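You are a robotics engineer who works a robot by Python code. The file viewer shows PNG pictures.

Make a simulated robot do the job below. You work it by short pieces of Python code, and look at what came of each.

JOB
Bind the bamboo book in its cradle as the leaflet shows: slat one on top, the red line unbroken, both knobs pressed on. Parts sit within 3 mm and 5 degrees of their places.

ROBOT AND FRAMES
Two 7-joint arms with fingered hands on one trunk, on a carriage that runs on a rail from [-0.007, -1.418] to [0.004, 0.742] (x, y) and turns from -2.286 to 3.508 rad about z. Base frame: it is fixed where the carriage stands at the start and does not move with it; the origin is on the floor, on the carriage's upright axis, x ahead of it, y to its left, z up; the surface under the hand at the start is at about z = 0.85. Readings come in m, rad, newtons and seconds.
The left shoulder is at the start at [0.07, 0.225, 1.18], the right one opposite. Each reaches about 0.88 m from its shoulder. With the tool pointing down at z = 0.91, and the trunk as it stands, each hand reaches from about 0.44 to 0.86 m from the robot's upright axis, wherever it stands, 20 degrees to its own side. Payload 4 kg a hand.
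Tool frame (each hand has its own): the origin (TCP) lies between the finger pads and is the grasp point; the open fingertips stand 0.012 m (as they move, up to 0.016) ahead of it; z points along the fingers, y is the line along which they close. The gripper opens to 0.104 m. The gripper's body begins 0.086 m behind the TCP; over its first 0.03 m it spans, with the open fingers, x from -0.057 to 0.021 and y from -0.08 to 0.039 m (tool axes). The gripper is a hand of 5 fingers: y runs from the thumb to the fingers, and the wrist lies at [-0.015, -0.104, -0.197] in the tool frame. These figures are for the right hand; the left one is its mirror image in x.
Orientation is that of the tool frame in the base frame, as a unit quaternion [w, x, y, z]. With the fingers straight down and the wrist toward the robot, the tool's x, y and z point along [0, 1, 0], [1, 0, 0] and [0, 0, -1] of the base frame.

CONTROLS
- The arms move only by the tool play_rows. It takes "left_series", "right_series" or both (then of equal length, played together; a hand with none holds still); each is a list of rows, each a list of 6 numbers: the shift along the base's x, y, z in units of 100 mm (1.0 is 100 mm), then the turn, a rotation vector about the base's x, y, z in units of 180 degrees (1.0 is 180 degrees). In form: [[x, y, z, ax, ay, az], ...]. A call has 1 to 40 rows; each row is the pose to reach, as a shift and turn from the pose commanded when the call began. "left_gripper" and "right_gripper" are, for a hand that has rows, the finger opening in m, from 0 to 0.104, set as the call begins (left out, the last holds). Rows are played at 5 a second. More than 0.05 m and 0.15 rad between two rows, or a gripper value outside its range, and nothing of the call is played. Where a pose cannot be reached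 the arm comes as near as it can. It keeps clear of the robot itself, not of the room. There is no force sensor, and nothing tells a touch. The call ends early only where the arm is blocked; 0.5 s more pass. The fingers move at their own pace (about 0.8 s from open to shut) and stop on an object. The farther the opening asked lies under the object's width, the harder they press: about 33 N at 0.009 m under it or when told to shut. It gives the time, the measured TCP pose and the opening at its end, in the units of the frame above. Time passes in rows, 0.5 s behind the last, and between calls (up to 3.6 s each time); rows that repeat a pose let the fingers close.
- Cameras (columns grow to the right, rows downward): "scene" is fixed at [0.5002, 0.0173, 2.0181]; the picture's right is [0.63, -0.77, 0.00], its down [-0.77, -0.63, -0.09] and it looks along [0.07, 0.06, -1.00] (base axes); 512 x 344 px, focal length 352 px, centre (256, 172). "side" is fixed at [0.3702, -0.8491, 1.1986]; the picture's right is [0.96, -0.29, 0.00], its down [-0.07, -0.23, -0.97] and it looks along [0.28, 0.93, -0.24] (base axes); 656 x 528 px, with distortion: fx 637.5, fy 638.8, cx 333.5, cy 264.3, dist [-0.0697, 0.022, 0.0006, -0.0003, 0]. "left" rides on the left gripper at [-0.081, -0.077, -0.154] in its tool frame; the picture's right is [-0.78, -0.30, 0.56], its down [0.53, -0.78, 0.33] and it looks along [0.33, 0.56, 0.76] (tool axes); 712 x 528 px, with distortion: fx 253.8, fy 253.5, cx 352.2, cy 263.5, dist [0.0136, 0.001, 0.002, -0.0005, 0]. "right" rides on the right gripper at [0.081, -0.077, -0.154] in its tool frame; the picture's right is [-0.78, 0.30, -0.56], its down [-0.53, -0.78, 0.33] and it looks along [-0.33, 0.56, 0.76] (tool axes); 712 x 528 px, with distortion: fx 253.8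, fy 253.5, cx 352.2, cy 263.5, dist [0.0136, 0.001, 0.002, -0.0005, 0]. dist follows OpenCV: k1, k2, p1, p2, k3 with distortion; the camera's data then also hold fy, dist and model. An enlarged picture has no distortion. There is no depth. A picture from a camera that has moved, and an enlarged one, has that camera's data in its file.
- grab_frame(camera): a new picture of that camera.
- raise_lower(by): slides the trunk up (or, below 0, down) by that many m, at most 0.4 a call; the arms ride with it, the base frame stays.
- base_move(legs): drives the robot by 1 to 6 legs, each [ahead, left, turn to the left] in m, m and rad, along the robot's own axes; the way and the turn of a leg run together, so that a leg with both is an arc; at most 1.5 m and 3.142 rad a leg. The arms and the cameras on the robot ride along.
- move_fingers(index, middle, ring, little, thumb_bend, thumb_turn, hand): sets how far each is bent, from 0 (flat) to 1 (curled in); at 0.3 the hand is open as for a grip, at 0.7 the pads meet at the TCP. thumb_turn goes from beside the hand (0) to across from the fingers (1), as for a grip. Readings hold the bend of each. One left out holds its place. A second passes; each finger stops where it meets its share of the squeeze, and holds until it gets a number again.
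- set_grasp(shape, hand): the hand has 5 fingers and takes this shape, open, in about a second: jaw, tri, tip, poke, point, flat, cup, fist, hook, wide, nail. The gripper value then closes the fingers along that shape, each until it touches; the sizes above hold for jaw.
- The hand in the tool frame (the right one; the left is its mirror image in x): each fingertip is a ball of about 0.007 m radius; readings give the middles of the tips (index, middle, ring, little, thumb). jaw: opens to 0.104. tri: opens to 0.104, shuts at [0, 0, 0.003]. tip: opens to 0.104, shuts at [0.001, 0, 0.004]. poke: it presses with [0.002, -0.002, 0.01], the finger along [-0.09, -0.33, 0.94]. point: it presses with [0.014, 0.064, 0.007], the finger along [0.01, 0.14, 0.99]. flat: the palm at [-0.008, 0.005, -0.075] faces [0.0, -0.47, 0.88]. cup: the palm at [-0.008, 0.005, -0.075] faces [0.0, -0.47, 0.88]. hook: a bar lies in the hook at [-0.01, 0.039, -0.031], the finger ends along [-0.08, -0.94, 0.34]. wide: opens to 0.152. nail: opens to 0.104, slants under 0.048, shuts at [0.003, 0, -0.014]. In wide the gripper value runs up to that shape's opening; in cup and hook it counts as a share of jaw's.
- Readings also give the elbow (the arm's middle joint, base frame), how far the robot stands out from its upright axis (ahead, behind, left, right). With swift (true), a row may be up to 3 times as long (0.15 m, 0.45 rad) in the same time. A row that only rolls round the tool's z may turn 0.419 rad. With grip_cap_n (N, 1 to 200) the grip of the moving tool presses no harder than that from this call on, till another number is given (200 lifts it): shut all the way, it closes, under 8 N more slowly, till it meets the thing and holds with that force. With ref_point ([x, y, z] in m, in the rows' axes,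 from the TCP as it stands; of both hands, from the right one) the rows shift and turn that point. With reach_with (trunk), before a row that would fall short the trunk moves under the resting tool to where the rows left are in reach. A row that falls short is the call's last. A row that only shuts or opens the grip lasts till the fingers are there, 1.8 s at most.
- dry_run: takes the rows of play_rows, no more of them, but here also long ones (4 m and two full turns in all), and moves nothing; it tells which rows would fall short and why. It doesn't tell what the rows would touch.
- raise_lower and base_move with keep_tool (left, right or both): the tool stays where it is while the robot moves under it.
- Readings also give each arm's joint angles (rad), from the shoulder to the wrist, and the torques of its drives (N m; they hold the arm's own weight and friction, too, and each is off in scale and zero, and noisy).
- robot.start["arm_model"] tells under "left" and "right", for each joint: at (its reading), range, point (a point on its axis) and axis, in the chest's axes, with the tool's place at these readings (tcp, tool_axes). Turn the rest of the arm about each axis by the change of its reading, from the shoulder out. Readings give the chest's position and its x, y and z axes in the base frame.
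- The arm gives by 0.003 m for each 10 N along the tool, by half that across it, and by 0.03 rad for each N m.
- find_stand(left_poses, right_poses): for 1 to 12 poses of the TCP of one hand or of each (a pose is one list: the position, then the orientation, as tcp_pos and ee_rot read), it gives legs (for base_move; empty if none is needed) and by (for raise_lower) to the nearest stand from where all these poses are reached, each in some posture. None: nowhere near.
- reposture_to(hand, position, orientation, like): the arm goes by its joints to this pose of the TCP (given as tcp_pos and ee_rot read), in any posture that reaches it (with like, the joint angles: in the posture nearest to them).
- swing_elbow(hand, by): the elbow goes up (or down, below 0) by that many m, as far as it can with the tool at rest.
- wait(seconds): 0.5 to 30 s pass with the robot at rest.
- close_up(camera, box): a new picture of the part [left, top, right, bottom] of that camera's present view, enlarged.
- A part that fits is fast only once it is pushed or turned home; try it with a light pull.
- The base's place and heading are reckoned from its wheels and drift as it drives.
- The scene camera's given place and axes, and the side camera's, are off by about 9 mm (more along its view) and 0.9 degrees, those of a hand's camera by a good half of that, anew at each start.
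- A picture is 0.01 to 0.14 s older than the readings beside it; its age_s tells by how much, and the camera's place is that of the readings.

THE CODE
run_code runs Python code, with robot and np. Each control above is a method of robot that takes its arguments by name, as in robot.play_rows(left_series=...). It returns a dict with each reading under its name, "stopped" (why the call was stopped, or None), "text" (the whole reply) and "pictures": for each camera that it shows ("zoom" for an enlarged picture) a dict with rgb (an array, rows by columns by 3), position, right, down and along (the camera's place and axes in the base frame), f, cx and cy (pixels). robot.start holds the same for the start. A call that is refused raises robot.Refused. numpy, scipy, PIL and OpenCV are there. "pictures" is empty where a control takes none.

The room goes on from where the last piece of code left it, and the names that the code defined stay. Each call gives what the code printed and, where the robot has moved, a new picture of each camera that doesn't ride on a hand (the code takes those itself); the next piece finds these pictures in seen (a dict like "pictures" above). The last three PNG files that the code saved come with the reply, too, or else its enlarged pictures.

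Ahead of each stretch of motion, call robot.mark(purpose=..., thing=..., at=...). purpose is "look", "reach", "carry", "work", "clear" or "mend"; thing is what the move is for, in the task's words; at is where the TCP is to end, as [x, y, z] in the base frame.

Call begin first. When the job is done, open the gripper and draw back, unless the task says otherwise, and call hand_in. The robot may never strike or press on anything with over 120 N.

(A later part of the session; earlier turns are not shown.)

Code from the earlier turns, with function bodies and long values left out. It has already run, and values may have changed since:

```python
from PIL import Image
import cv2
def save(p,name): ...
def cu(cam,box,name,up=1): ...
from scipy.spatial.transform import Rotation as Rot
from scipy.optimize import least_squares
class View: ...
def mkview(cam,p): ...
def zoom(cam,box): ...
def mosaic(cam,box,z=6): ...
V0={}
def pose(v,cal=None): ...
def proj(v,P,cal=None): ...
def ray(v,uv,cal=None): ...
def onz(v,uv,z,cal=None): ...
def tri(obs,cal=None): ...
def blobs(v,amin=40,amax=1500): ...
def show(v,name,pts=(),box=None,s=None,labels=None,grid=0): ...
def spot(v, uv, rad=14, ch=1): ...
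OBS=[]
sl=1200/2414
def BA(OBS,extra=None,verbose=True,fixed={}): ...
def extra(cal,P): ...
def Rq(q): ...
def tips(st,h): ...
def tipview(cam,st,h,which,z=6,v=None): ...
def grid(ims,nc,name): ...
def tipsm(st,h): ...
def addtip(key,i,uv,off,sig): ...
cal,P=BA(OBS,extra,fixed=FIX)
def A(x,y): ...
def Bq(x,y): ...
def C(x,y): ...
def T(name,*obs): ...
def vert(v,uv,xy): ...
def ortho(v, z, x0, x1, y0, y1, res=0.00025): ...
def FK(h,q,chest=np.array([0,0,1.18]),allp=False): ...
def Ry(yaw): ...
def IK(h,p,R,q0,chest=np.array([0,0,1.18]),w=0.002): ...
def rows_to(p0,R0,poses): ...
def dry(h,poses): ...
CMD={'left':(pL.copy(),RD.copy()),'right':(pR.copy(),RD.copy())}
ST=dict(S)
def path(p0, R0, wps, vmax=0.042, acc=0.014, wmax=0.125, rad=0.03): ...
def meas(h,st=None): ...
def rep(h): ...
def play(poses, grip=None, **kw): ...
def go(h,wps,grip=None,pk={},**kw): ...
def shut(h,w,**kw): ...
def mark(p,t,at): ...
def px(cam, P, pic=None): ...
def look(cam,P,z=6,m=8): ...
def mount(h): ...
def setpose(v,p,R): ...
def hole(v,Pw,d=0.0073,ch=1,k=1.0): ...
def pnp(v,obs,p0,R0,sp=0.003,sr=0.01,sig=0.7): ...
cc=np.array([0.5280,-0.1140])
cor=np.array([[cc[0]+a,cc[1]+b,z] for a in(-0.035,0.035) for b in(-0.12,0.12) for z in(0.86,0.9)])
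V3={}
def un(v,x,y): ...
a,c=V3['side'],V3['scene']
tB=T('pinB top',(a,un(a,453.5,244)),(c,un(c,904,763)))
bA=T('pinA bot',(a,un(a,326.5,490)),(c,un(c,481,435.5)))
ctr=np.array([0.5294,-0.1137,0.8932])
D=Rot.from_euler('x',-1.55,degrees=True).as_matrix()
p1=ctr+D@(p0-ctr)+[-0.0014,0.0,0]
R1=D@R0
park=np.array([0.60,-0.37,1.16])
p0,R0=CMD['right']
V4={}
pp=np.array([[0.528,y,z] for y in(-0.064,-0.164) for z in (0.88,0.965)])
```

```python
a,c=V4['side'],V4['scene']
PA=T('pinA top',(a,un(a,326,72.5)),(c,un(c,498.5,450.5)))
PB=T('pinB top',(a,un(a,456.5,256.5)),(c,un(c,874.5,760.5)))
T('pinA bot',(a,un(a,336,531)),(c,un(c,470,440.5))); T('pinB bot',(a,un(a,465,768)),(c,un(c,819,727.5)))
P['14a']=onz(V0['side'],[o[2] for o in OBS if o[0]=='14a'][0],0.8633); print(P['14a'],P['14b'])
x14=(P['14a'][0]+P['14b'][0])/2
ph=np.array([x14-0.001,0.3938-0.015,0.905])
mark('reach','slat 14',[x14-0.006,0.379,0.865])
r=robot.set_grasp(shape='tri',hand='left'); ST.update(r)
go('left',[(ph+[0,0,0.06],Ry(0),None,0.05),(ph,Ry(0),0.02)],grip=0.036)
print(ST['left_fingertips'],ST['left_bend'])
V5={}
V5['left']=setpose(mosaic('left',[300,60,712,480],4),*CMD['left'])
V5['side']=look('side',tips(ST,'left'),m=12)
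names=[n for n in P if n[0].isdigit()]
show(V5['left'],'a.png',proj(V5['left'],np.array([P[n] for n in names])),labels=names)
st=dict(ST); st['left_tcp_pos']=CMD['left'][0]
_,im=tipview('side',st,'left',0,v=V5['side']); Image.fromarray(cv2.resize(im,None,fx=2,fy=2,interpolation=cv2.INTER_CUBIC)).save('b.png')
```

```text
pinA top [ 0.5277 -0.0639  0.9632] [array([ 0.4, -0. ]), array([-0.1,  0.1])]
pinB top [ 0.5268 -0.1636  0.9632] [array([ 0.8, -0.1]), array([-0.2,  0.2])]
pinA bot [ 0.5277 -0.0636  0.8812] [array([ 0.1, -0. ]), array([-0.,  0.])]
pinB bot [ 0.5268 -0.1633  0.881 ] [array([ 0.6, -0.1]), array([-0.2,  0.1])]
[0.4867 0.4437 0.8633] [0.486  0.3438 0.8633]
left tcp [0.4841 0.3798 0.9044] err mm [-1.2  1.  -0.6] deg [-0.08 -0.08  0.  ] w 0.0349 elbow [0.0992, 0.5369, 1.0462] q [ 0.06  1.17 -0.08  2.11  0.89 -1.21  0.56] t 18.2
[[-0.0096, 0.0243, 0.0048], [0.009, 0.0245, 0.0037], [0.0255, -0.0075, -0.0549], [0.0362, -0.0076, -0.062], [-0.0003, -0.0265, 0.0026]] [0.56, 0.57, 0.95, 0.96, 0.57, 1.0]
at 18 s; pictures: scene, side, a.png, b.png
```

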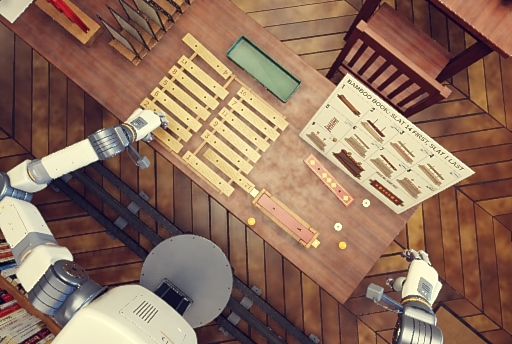

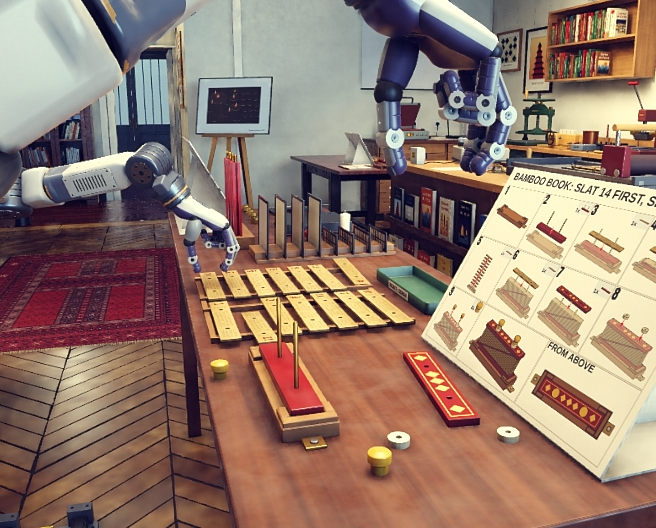

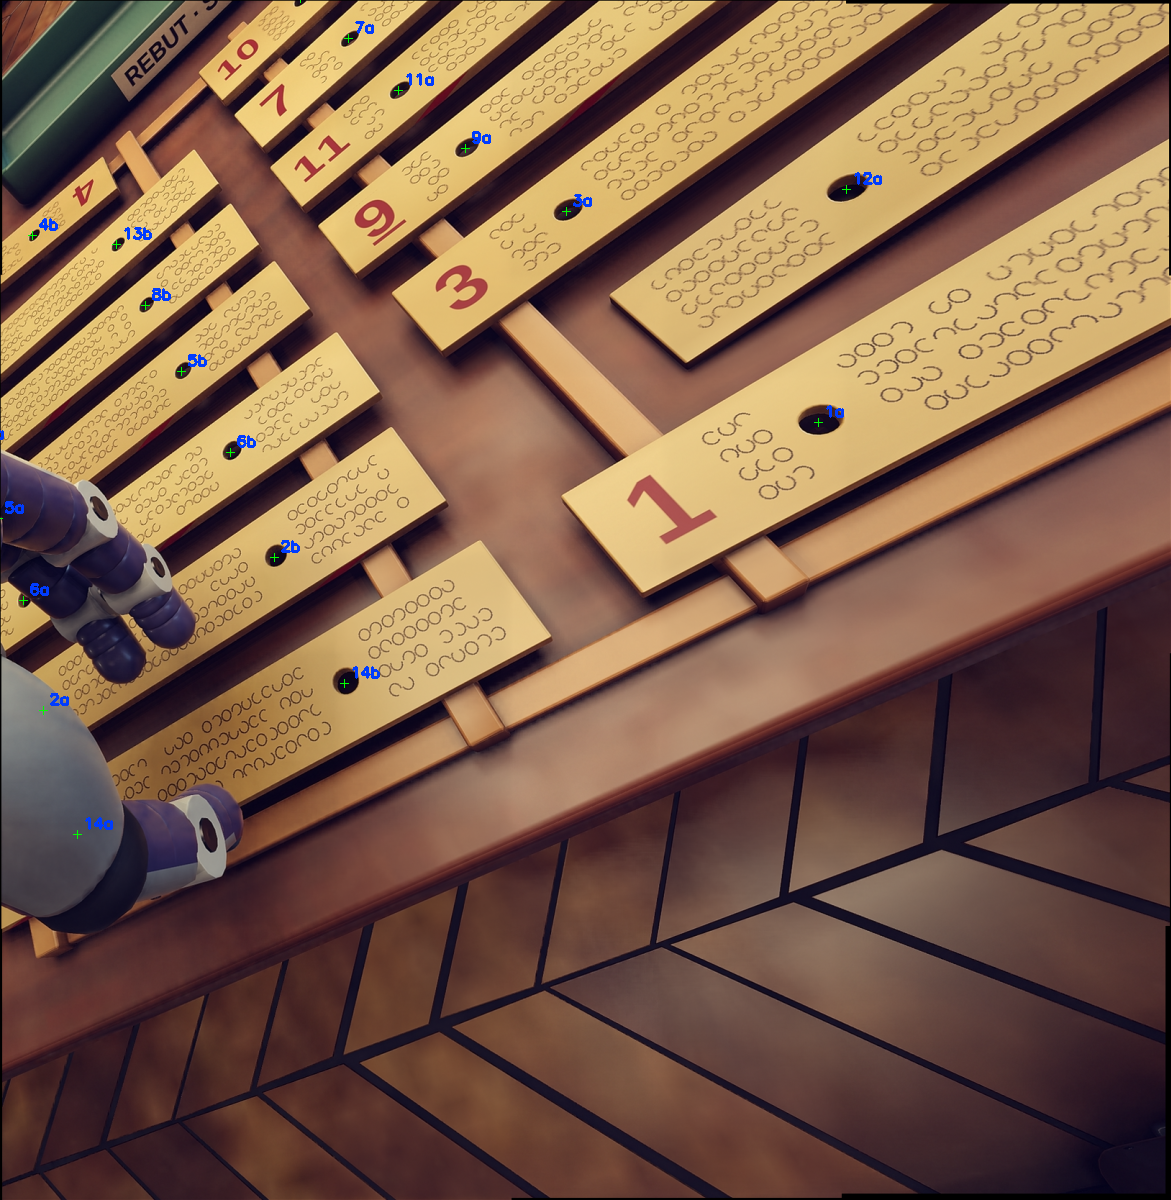

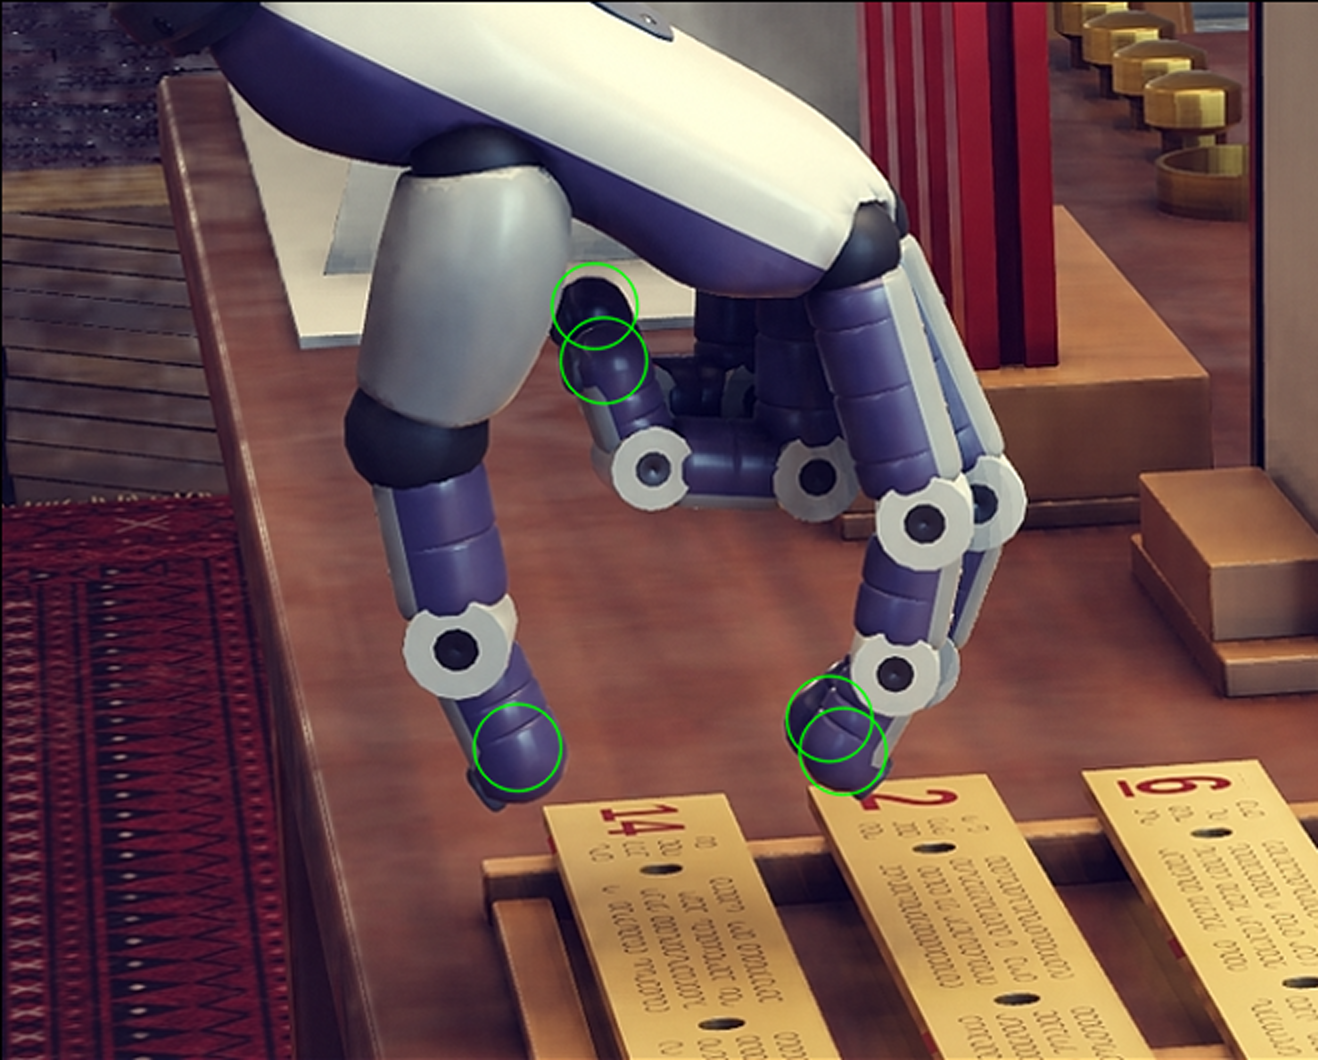

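```python
v=V5['left']
def locate(v,names,h='left'):
    setpose(v,*CMD[h]); obs=[]
    for n in names:
        try: uv=hole(v,P[n])
        except Exception: uv=None
        if uv is not None: obs.append((P[n],uv))
    return pnp(v,obs,*CMD[h])
pw,Rw=locate(v,['14b','2b','6b','5b','8b','13b','4b','1a','12a','3a','9a','11a','7a'])
s5=V5['side']
def b2(x,y): return np.array([(x+.5)/2-.5,(y+.5)/2-.5])
vl=V0['left']
T('bar top near corner',(s5,b2(493,903)),(vl,np.array([293,1150])/sl))
T('rail top corner',(s5,b2(483,861)),(vl,np.array([283,1160])/sl))
print(tri([(v,un(v,507,727)),(vl,np.array([565,1046])/sl)]), tri([(v,un(v,493,697)),(vl,np.array([555,1030])/sl)]))
show(V0['side'],'a.png',box=[20,90,320,420],grid=20)
show(v,'b.png',box=[500,700,1200,1150],grid=50)
```

```text
pnp n 13 dpos mm [-0.45  0.8  -0.19] deg [-0.1  -0.18 -0.02] res px [0.  0.2 0.  0.  0.1 0.1 0.2 0.1 0.1 0.1 0.1 0.1 0. ]
bar top near corner [0.4609 0.4691 0.8528] [array([ 3.2, -0.1]), array([1.3, 4.7])]
rail top corner [0.4592 0.4734 0.8594] [array([ 1., -0.]), array([0.4, 1.5])]
[0.4606 0.3158 0.8423] [0.4679 0.3148 0.848 ]
at 18 s; pictures: a.png, b.png
```

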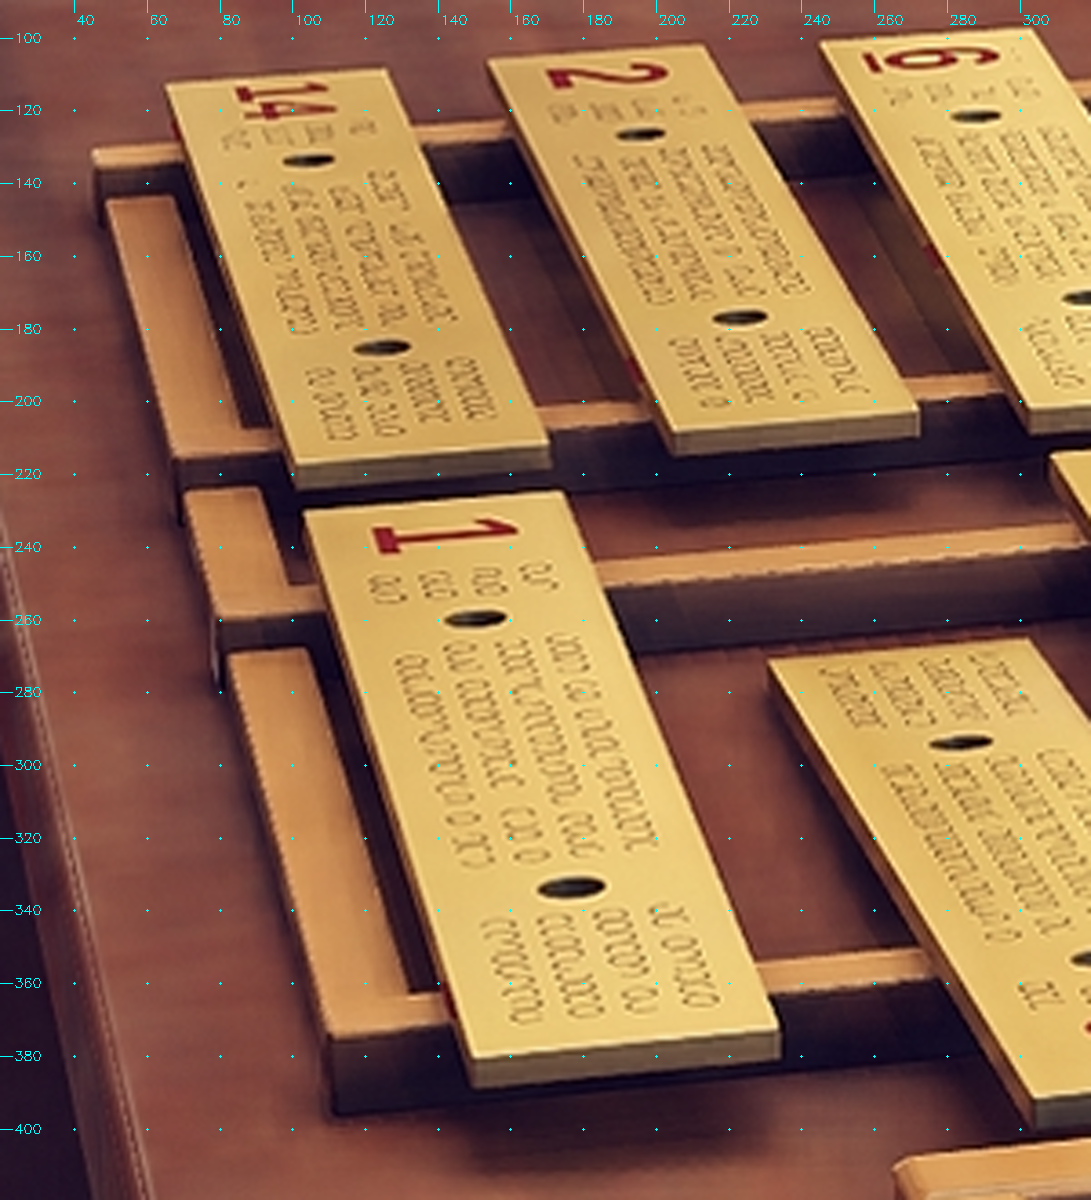

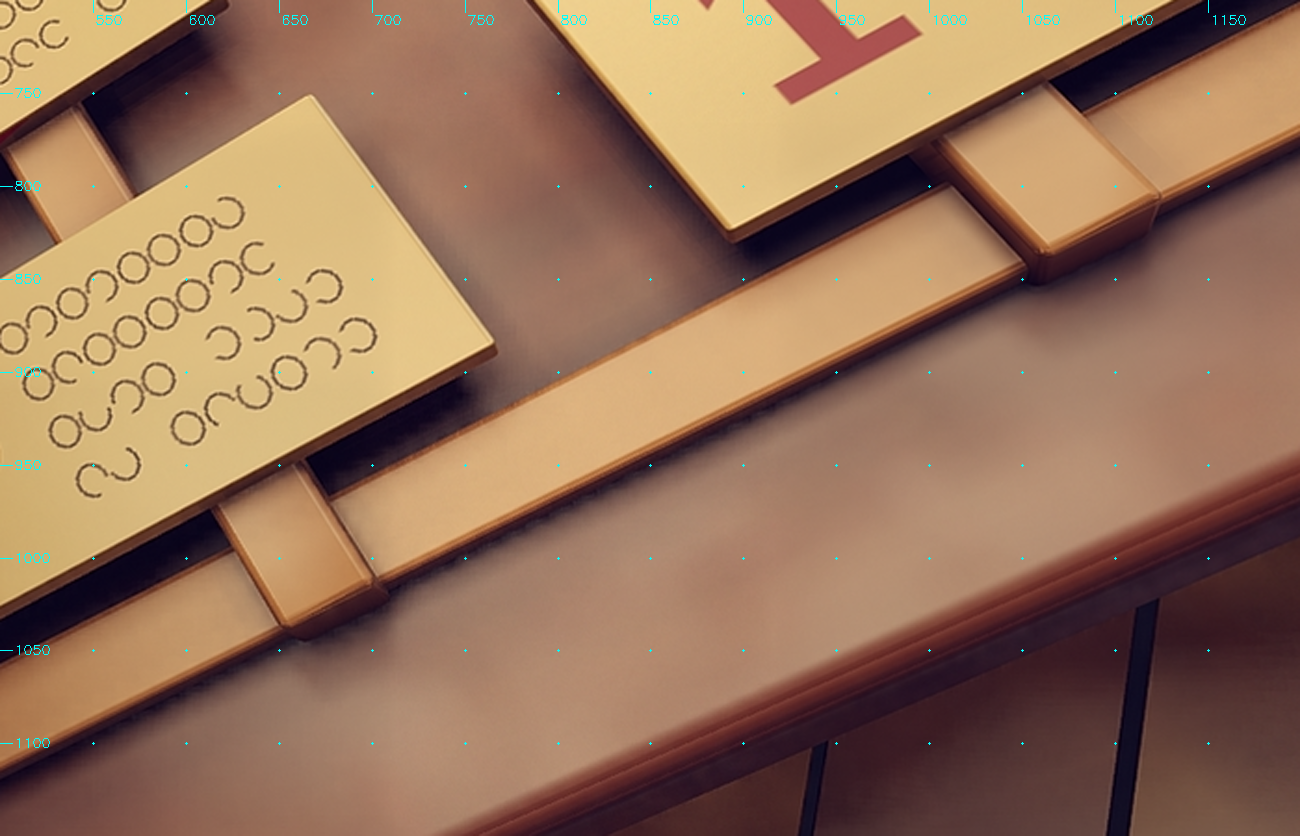

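```python
OFF=0.008
def slatpose(n):
    a,b=P[f'{n}a'],P[f'{n}b']; c=(a+b)/2; d=(a-b)/np.linalg.norm(a-b)
    return c,d,np.degrees(np.arctan2(-d[0],d[1]))
c,d,yw=slatpose(14); R=Ry(yw); dW=pw-CMD['left'][0]
g=c-d*OFF; g[2]=0.8655; g=g-dW; ex=R[:,1]
mark('reach','slat 14',g-ex*0.007)
go('left',[(g-ex*0.001+[0,0,0.015],R,0.012,0.008),(g-ex*0.001+[0,0,0.0042],R,0.004,0.001),(g-ex*0.008+[0,0,0.004],R,0.003,0.001),(g-ex*0.0072,R,0.002)])
V6={}
V6['left']=setpose(mosaic('left',[250,150,520,400],6),*CMD['left'])
V6['side']=look('side',tips(ST,'left')[[0,1,4]],m=12)
show(V6['left'],'a.png'); show(V6['side'],'b.png')
```

```text
left tcp [0.4792 0.3862 0.8669] err mm [-0.3  1.2  1.2] deg [ 0.16 -0.16 -0.05] w 0.036 elbow [0.083, 0.5332, 1.0367] q [-0.04  1.14 -0.07  2.08  0.83 -1.11  0.54] t 20.6
at 21 s; pictures: scene, side, a.png, b.png
```

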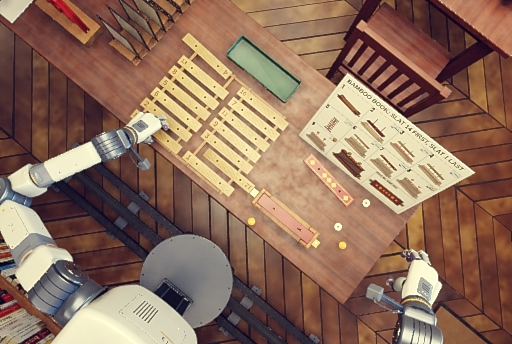

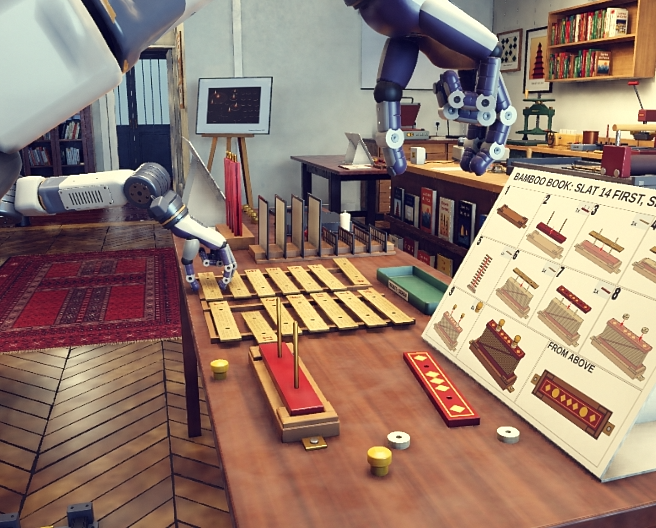

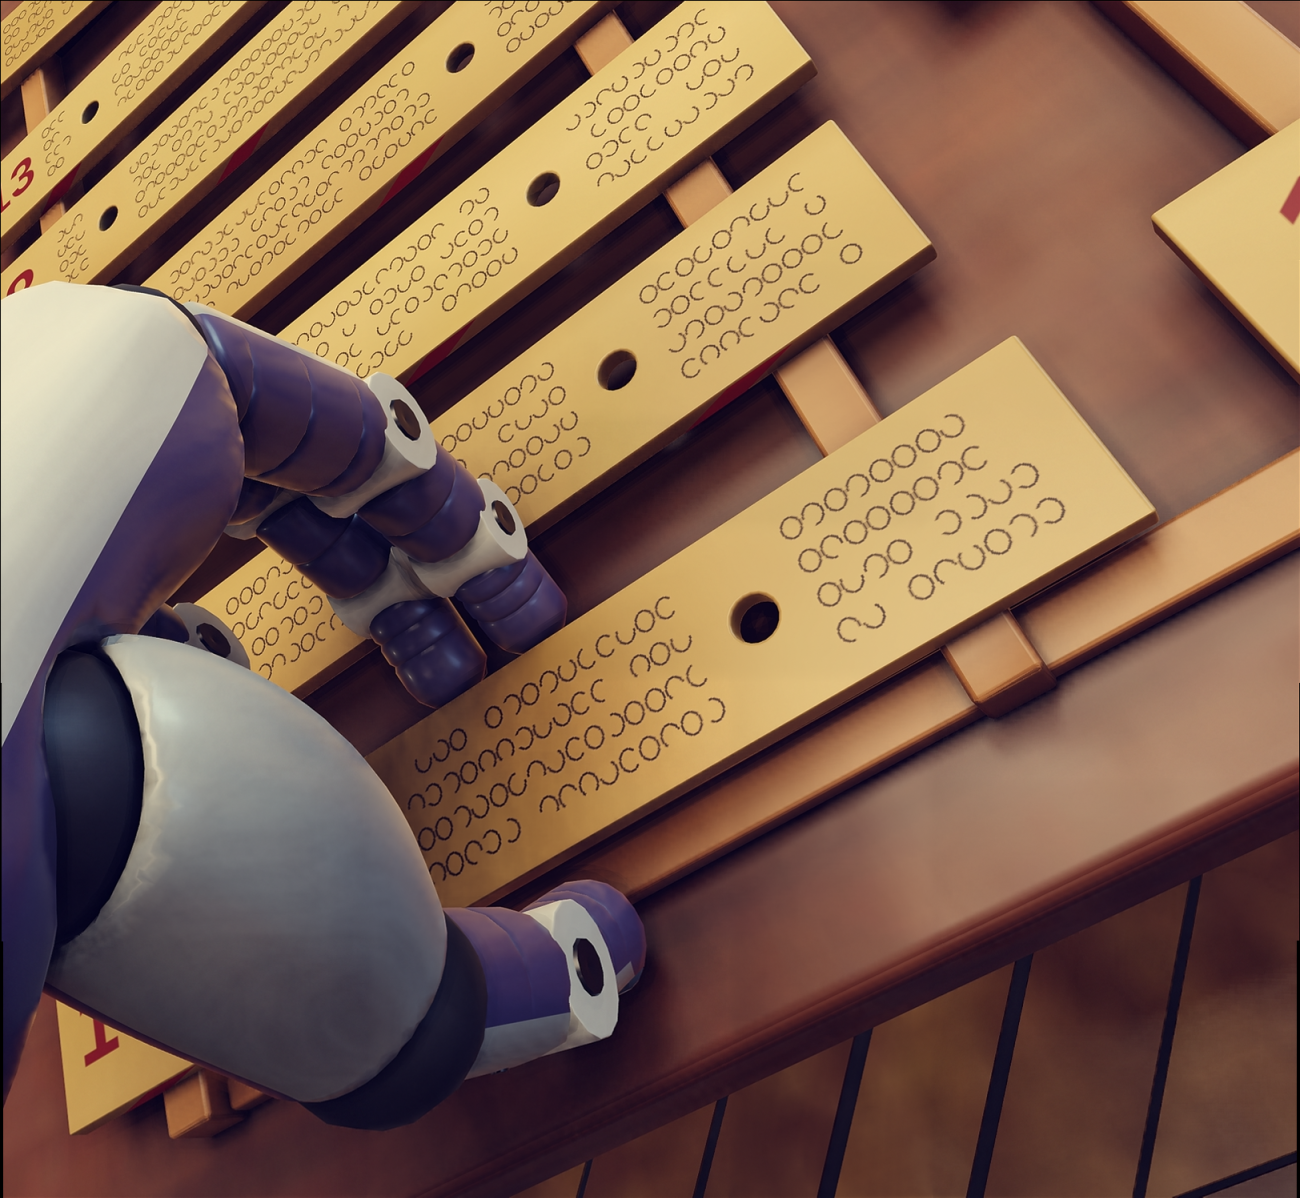

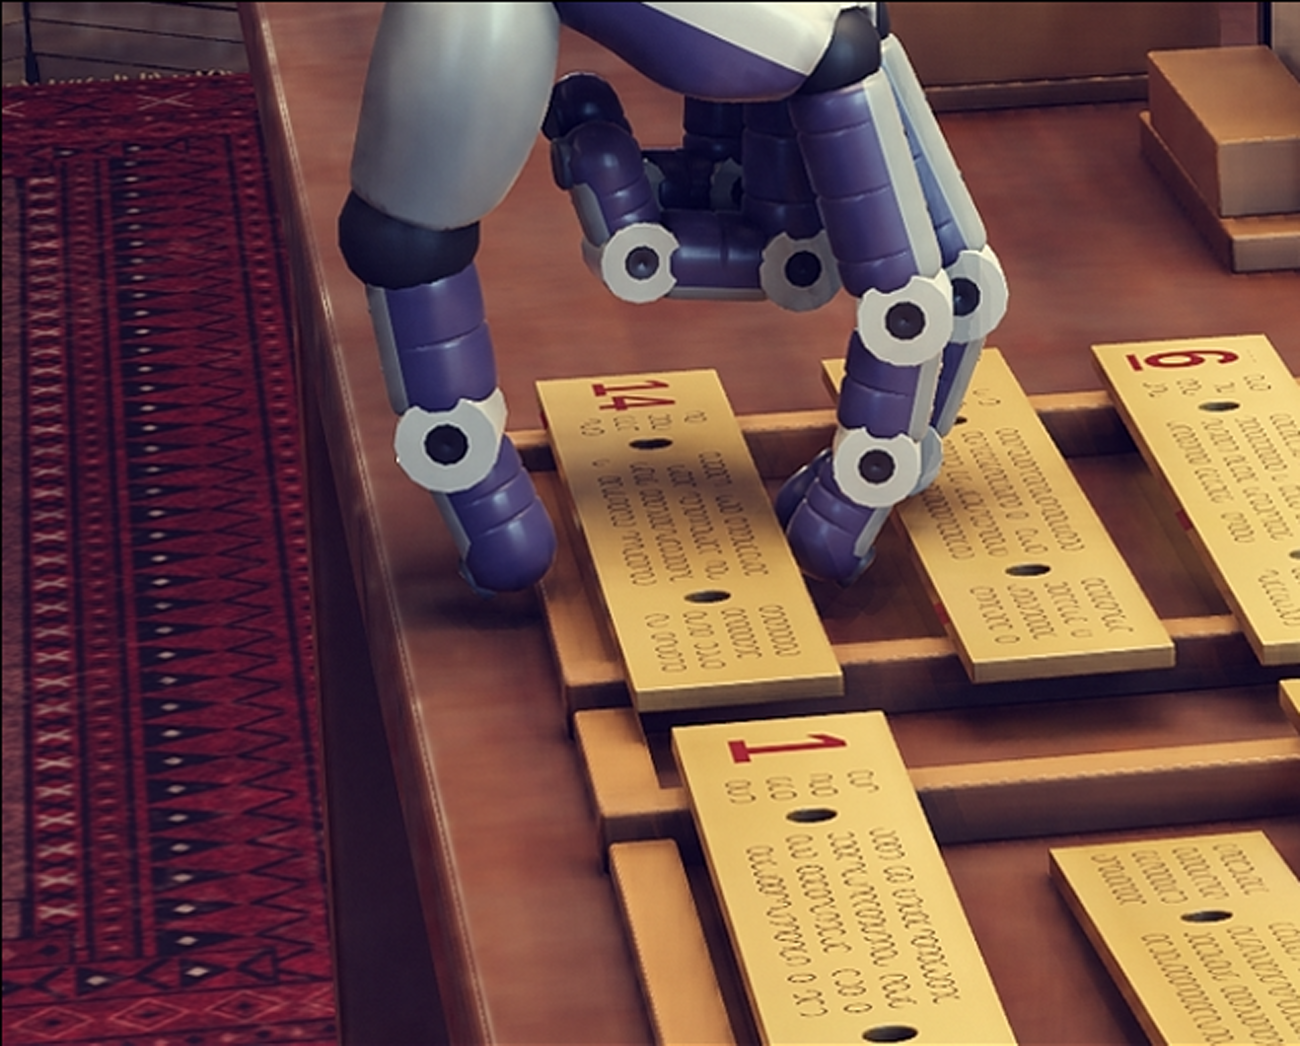

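```python
shut('left',0.0,grip_cap_n=10)
print(ST['left_fingertips'])
PM=(PA+PB)/2; pd_=(PA-PB)/np.linalg.norm(PA-PB); pyaw=np.degrees(np.arctan2(-pd_[0],pd_[1])); print(PM,pyaw)
p0,R0=CMD['left']
hov=PM-pd_*OFF+[0.0005,-0.0008,0.004+0.008+0.0022]; Rh=Ry(pyaw)
mark('carry','slat 14 onto the pins',[hov[0],hov[1],0.893])
go('left',[(p0+[0,0,0.03],R0,0.012,0.02),(np.array([p0[0]+0.01,p0[1]-0.06,1.0]),R0,None,0.08),(hov+[0,0.03,0.022],Rh,None,0.03),(hov,Rh,0.015)])
print(ST['left_fingertips'])
def slatbox(c,d=np.array([0,1,0]),L=0.1,W=0.018):
    e=np.cross(d,[0,0,1]); return np.array([c+d*a+e*b for a in(-L,L) for b in(-W,W)])
c0=hov+pd_*OFF-[0,0,0.002]
H={'side':look('side',np.vstack([slatbox(c0),PB-[0,0,0.03]])),'scene':look('scene',slatbox(c0),m=4)}
H['left']=setpose(mosaic('left',[250,150,520,400],6),*CMD['left'])
show(H['side'],'a.png'); show(H['scene'],'b.png'); show(H['left'],'c.png')
```

```text
left tcp [0.4781 0.3847 0.8651] err mm [-1.4 -0.3 -0.6] deg [ 0.    0.   -0.05] w 0.0289 elbow [0.0851, 0.5331, 1.0368] q [-0.04  1.14 -0.07  2.07  0.83 -1.11  0.54] t 21.9
[[-0.0086, 0.0206, 0.0039], [0.0078, 0.0213, 0.0033], [0.0245, -0.0071, -0.0612], [0.0358, -0.0084, -0.0667], [0.0006, -0.0205, 0.0028]]
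[ 0.5273 -0.1138  0.9632] -0.5522583154218047
left tcp [ 0.5281 -0.1215  0.9768] err mm [ 0.4  1.1 -0.6] deg [ 0.16 -0.    0.23] w 0.028 elbow [0.4036, 0.2077, 1.1238] q [ 1.4   0.01 -1.4   1.62  0.75 -1.71  1.46] t 26.4
[[-0.008, 0.0211, 0.0036], [0.0091, 0.0199, 0.003], [0.0245, -0.0039, -0.0654], [0.0371, -0.0062, -0.0709], [-0.0012, -0.0214, 0.0027]]
at 26 s; pictures: scene, side, a.png, b.png, c.png
```

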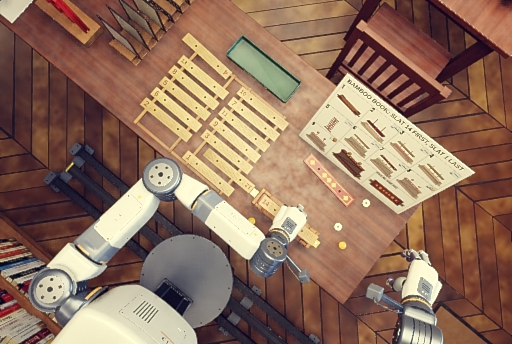

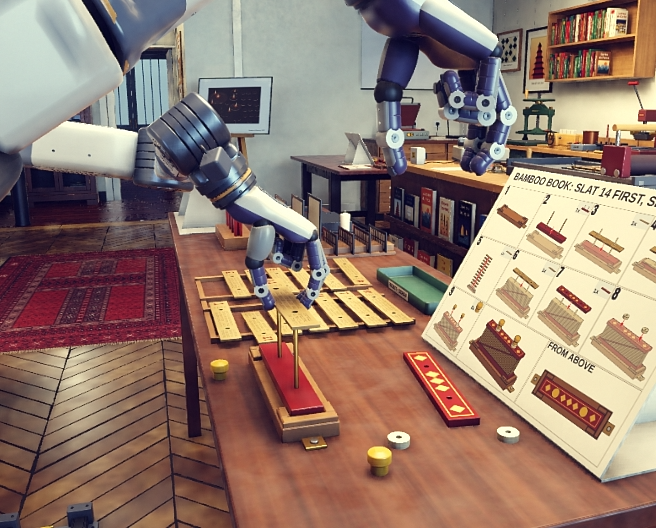

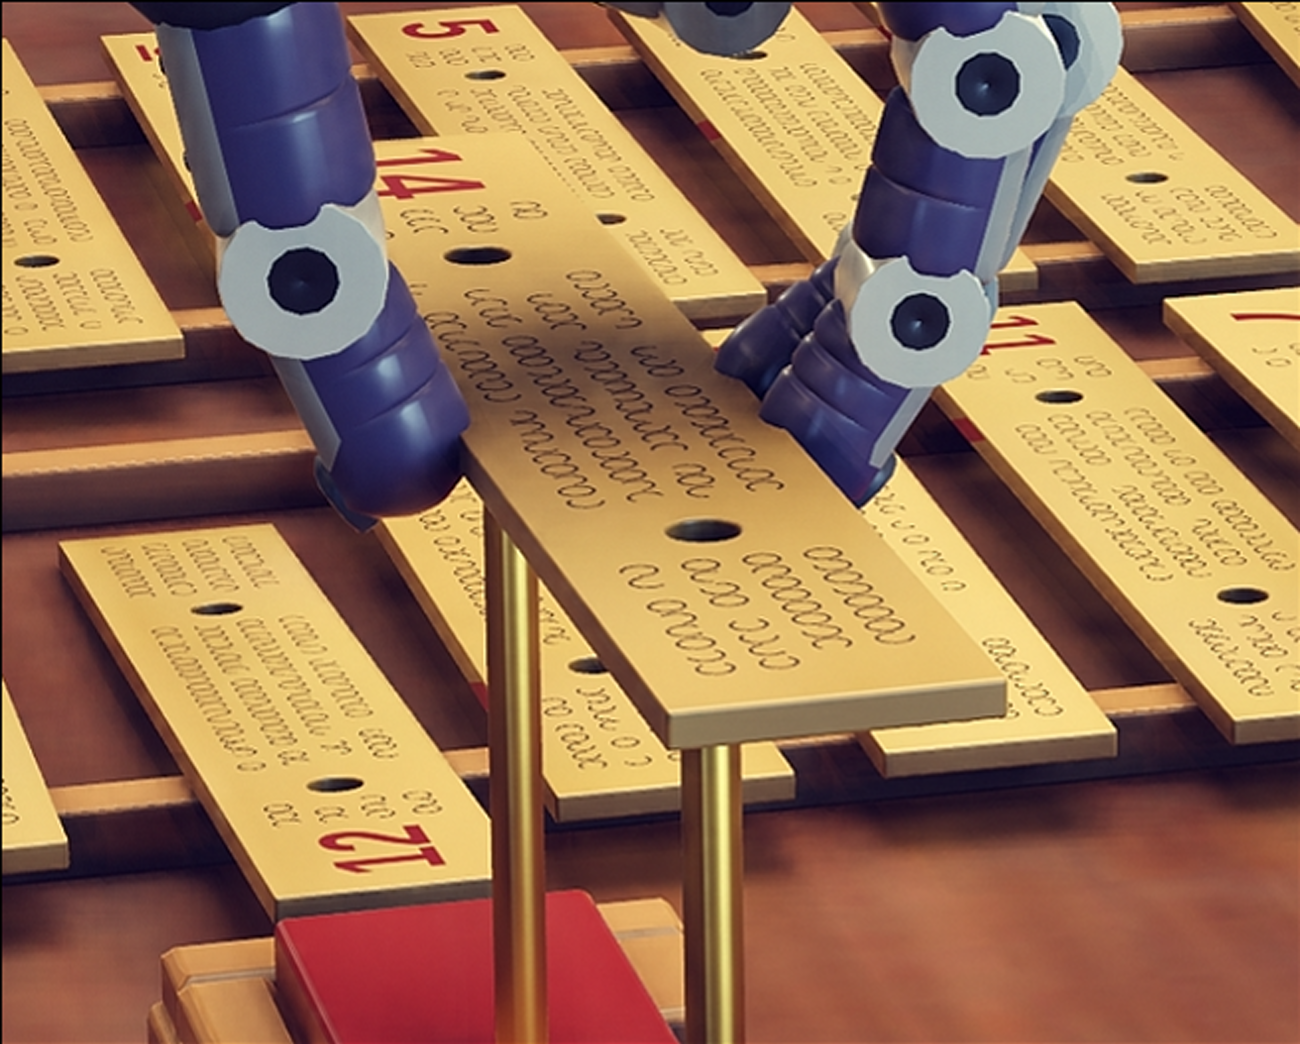

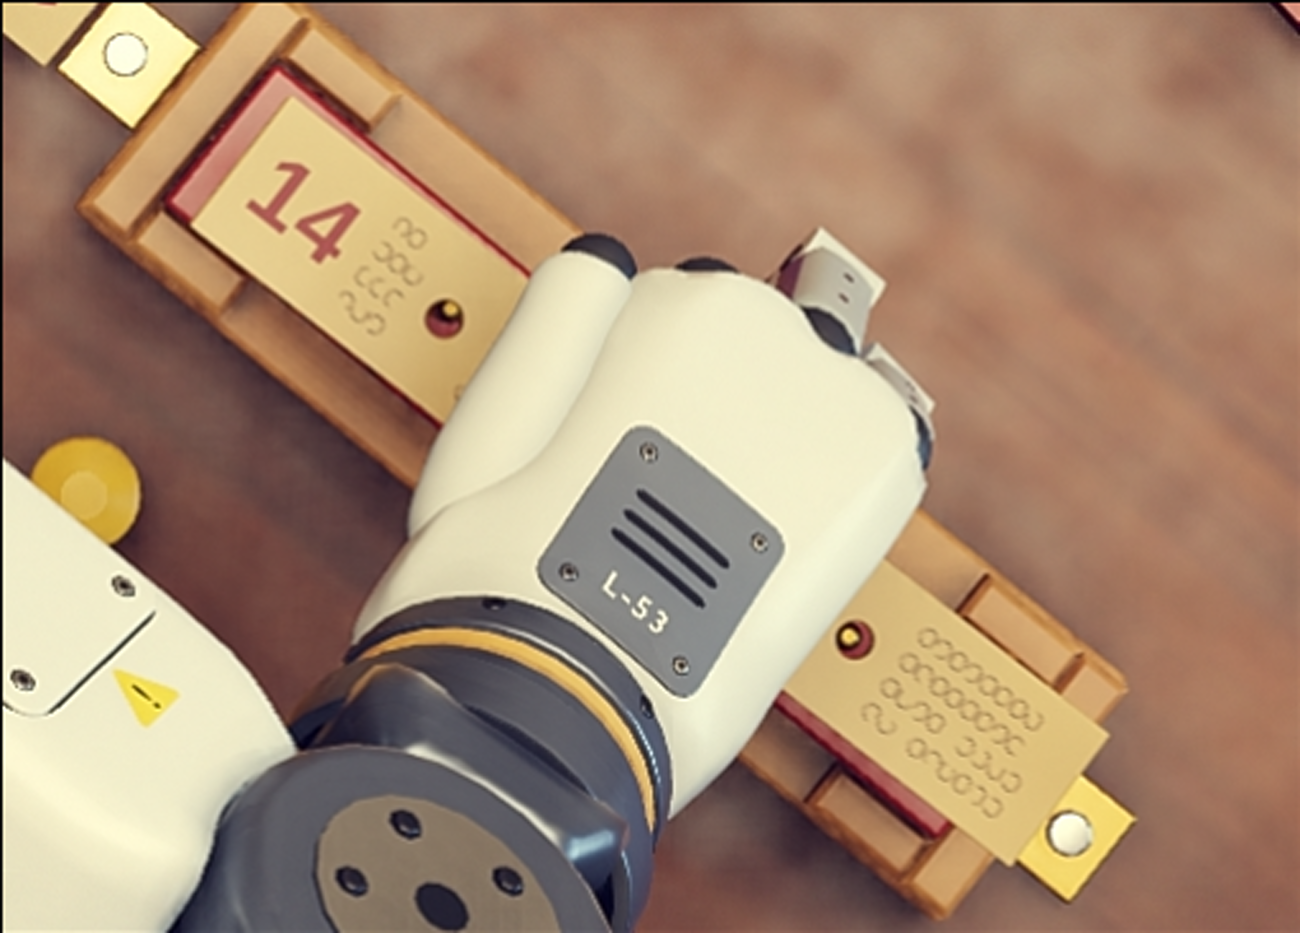

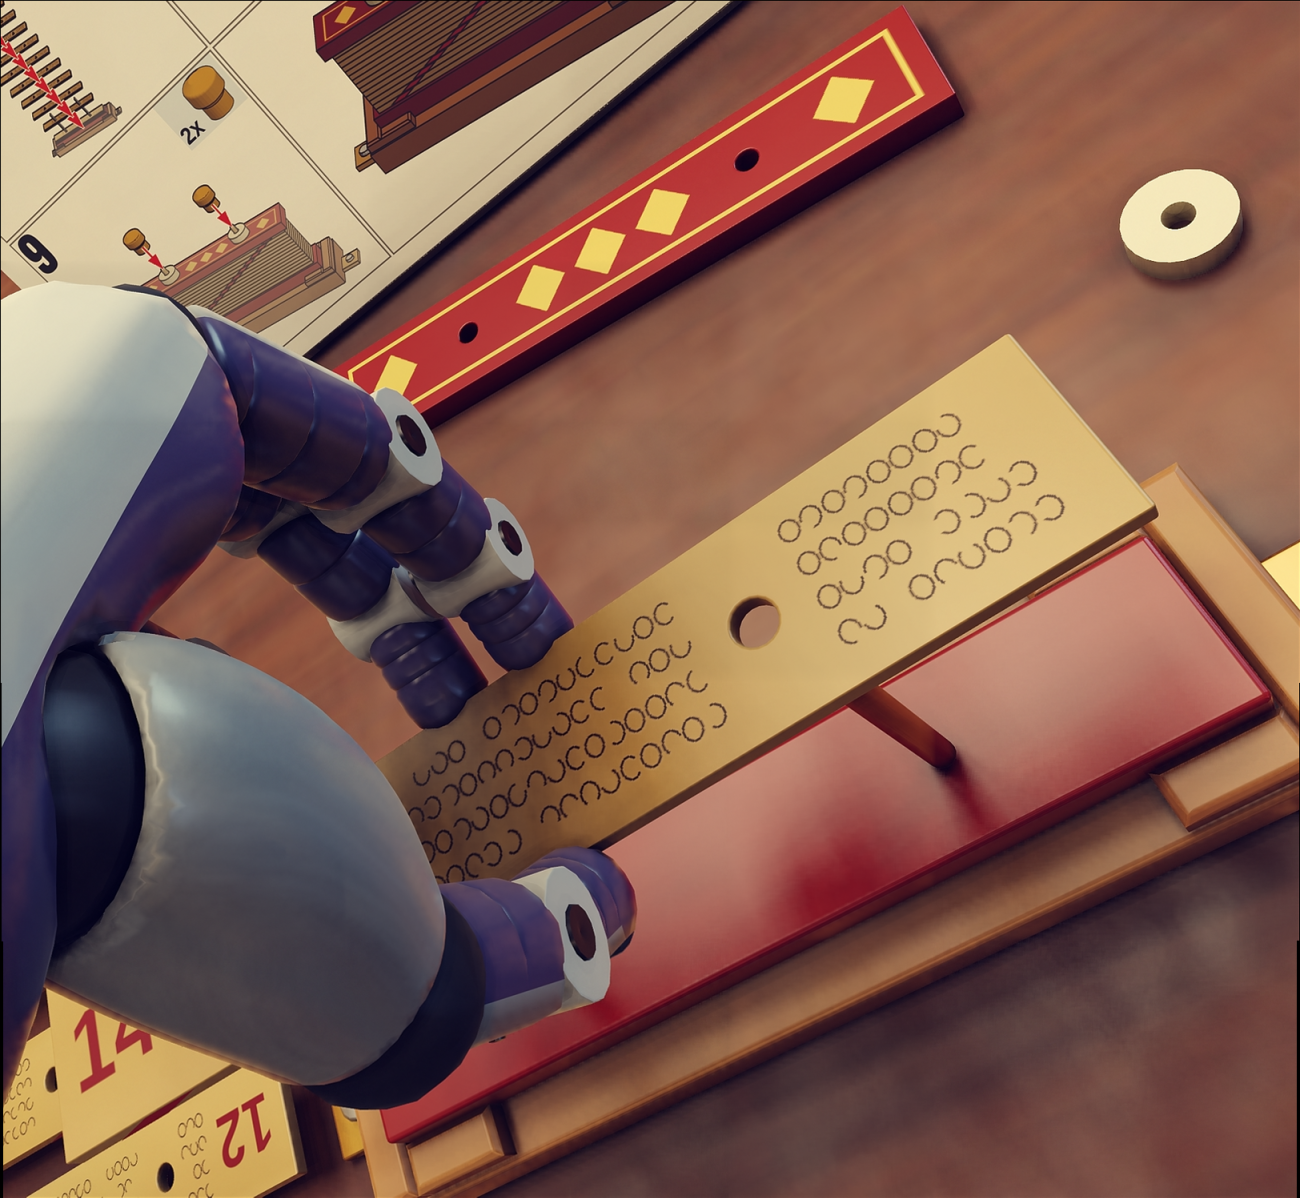

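```python
from scipy.ndimage import map_coordinates, gaussian_filter
def samp(v,Pw,ch=1):
    uv=proj(v,Pw.reshape(-1,3)); return map_coordinates(v.img[...,ch].astype(np.float32),[uv[:,1],uv[:,0]],order=1,mode='nearest').reshape(Pw.shape[:-1])
def rim(v,Pw,r=0.00365,srch=0.005,ch=1):
    # centre (pixel) of a round hole's top rim near Pw, fitted in the level plane through Pw
    st=0.0002; k=np.arange(-srch-0.007,srch+0.007,st); X,Y=np.meshgrid(k,k*1.0,indexing='ij')
    sy=2.5 if v.cam=='side' else 1
    ky=np.arange(-srch*sy-0.007,srch*sy+0.007,st); X,Y=np.meshgrid(k,ky,indexing='ij')
    G=samp(v,Pw+np.stack([X,Y,0*X],-1),ch)
    kk=np.arange(-30,31)*st; rr=np.hypot(*np.meshgrid(kk,kk)); 
    ring=((rr>r+0.0004)&(rr<r+0.0016)).astype(np.float32); inn=((rr<r-0.0003)&(rr>r*0.45)).astype(np.float32)
    sc=cv2.filter2D(G,-1,ring/ring.sum()-inn/inn.sum()); sc[:35]=sc[-35:]=-999; sc[:,:35]=sc[:,-35:]=-999
    i,j=np.unravel_index(sc.argmax(),sc.shape); c=Pw+[k[i],ky[j],0]; q=sc.max()
    for it in range(2):
        an=np.linspace(0,2*np.pi,48,endpoint=False); u=np.stack([np.cos(an),np.sin(an),0*an],1); rs=np.arange(r+0.0015,r-0.0015,-0.00005)
        G=samp(v,c+u[:,None]*rs[None,:,None],ch); pts=[]
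        for a in range(48):
            g=G[a]; hi=np.median(g[:12]); lo=g[15:].min()
            if hi-lo<20: continue
            th=(hi+lo)/2; m=np.argmax(g<th)
            if m==0: continue
            pts.append(c+u[a]*(rs[m-1]-0.00005*(g[m-1]-th)/(g[m-1]-g[m])))
        pts=np.array(pts)
        if len(pts)<16: return None
        s=least_squares(lambda x:np.hypot(*(pts[:,:2]-x[:2]).T)-x[2],[c[0],c[1],r],loss='soft_l1',f_scale=0.0001,x_scale=0.001); c=np.array([s.x[0],s.x[1],c[2]])
    return proj(v,c),q,s.x[2],np.abs(s.fun).mean()
def held(c0,d,views=None,ch=1,r=0.00365,sp=0.0998):
    views=views or H; obs=[]
    for k,sg in enumerate((1,-1)):
        for cam in ('scene','side'):
            x=rim(views[cam],c0+d*0.05*sg,r=r,ch=ch)
            if x is None or x[1]<25 or abs(x[2]-r)>0.0005: print('  no hole',cam,k,None if x is None else np.round(x[1:],4)); continue
            obs.append((k,views[cam],x[0]))
    def f(x):
        Q=x.reshape(2,3); return np.concatenate([(proj(v,Q[k])-uv)/(0.2 if v.cam=='scene' else 0.4) for k,v,uv in obs]+[[(np.linalg.norm(Q[0]-Q[1])-sp)/0.0001],(x-x0)/0.01])
    x0=np.concatenate([c0+d*0.05,c0-d*0.05]); s=least_squares(f,x0,x_scale=0.001); Q=s.x.reshape(2,3)
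    print('holes',Q[0],Q[1],'n',len(obs),'res',np.abs(s.fun[:-6]).max().round(2),'vs pins mm',((Q[0]-PA)*1000).round(2),((Q[1]-PB)*1000).round(2))
    return Q
def outline(v,Q,L=0.1,W=0.016,roll=0):
    c=Q.mean(0); d=Q[0]-Q[1]; d/=np.linalg.norm(d); e=np.cross(d,[0,0,1]); e/=np.linalg.norm(e)
    return proj(v,np.array([c+d*a+e*b for a,b in((L,W),(L,-W),(-L,-W),(-L,W))]+[Q[0],Q[1]]))
Q=held(c0,pd_)
grid([show(H[k],None,outline(H[k],Q),s=650/H[k].img.shape[1]) for k in('side','scene','left')],2,'a.png')
v=H['left']; print(onz(v,rim(v,Q[1])[0],Q[1][2])-Q[1])
a=H['side']
for q in ((668,714),(1005,679)): print(vert(a,un(a,*q),(Q.mean(0)+(Q[1]-Q[0])+[0.016 if q[0]>800 else -0.016,0,0])[:2]))
```

```text
holes [ 0.525  -0.0631  0.9752] [ 0.5267 -0.1629  0.9746] n 4 res 1.79 vs pins mm [-2.74  0.79 11.99] [-0.08  0.73 11.35]
[ 0.002  -0.0013  0.    ]
[ 0.5115 -0.2127  0.9742]
[ 0.5429 -0.2126  0.9743]
at 26 s; pictures: a.png
```

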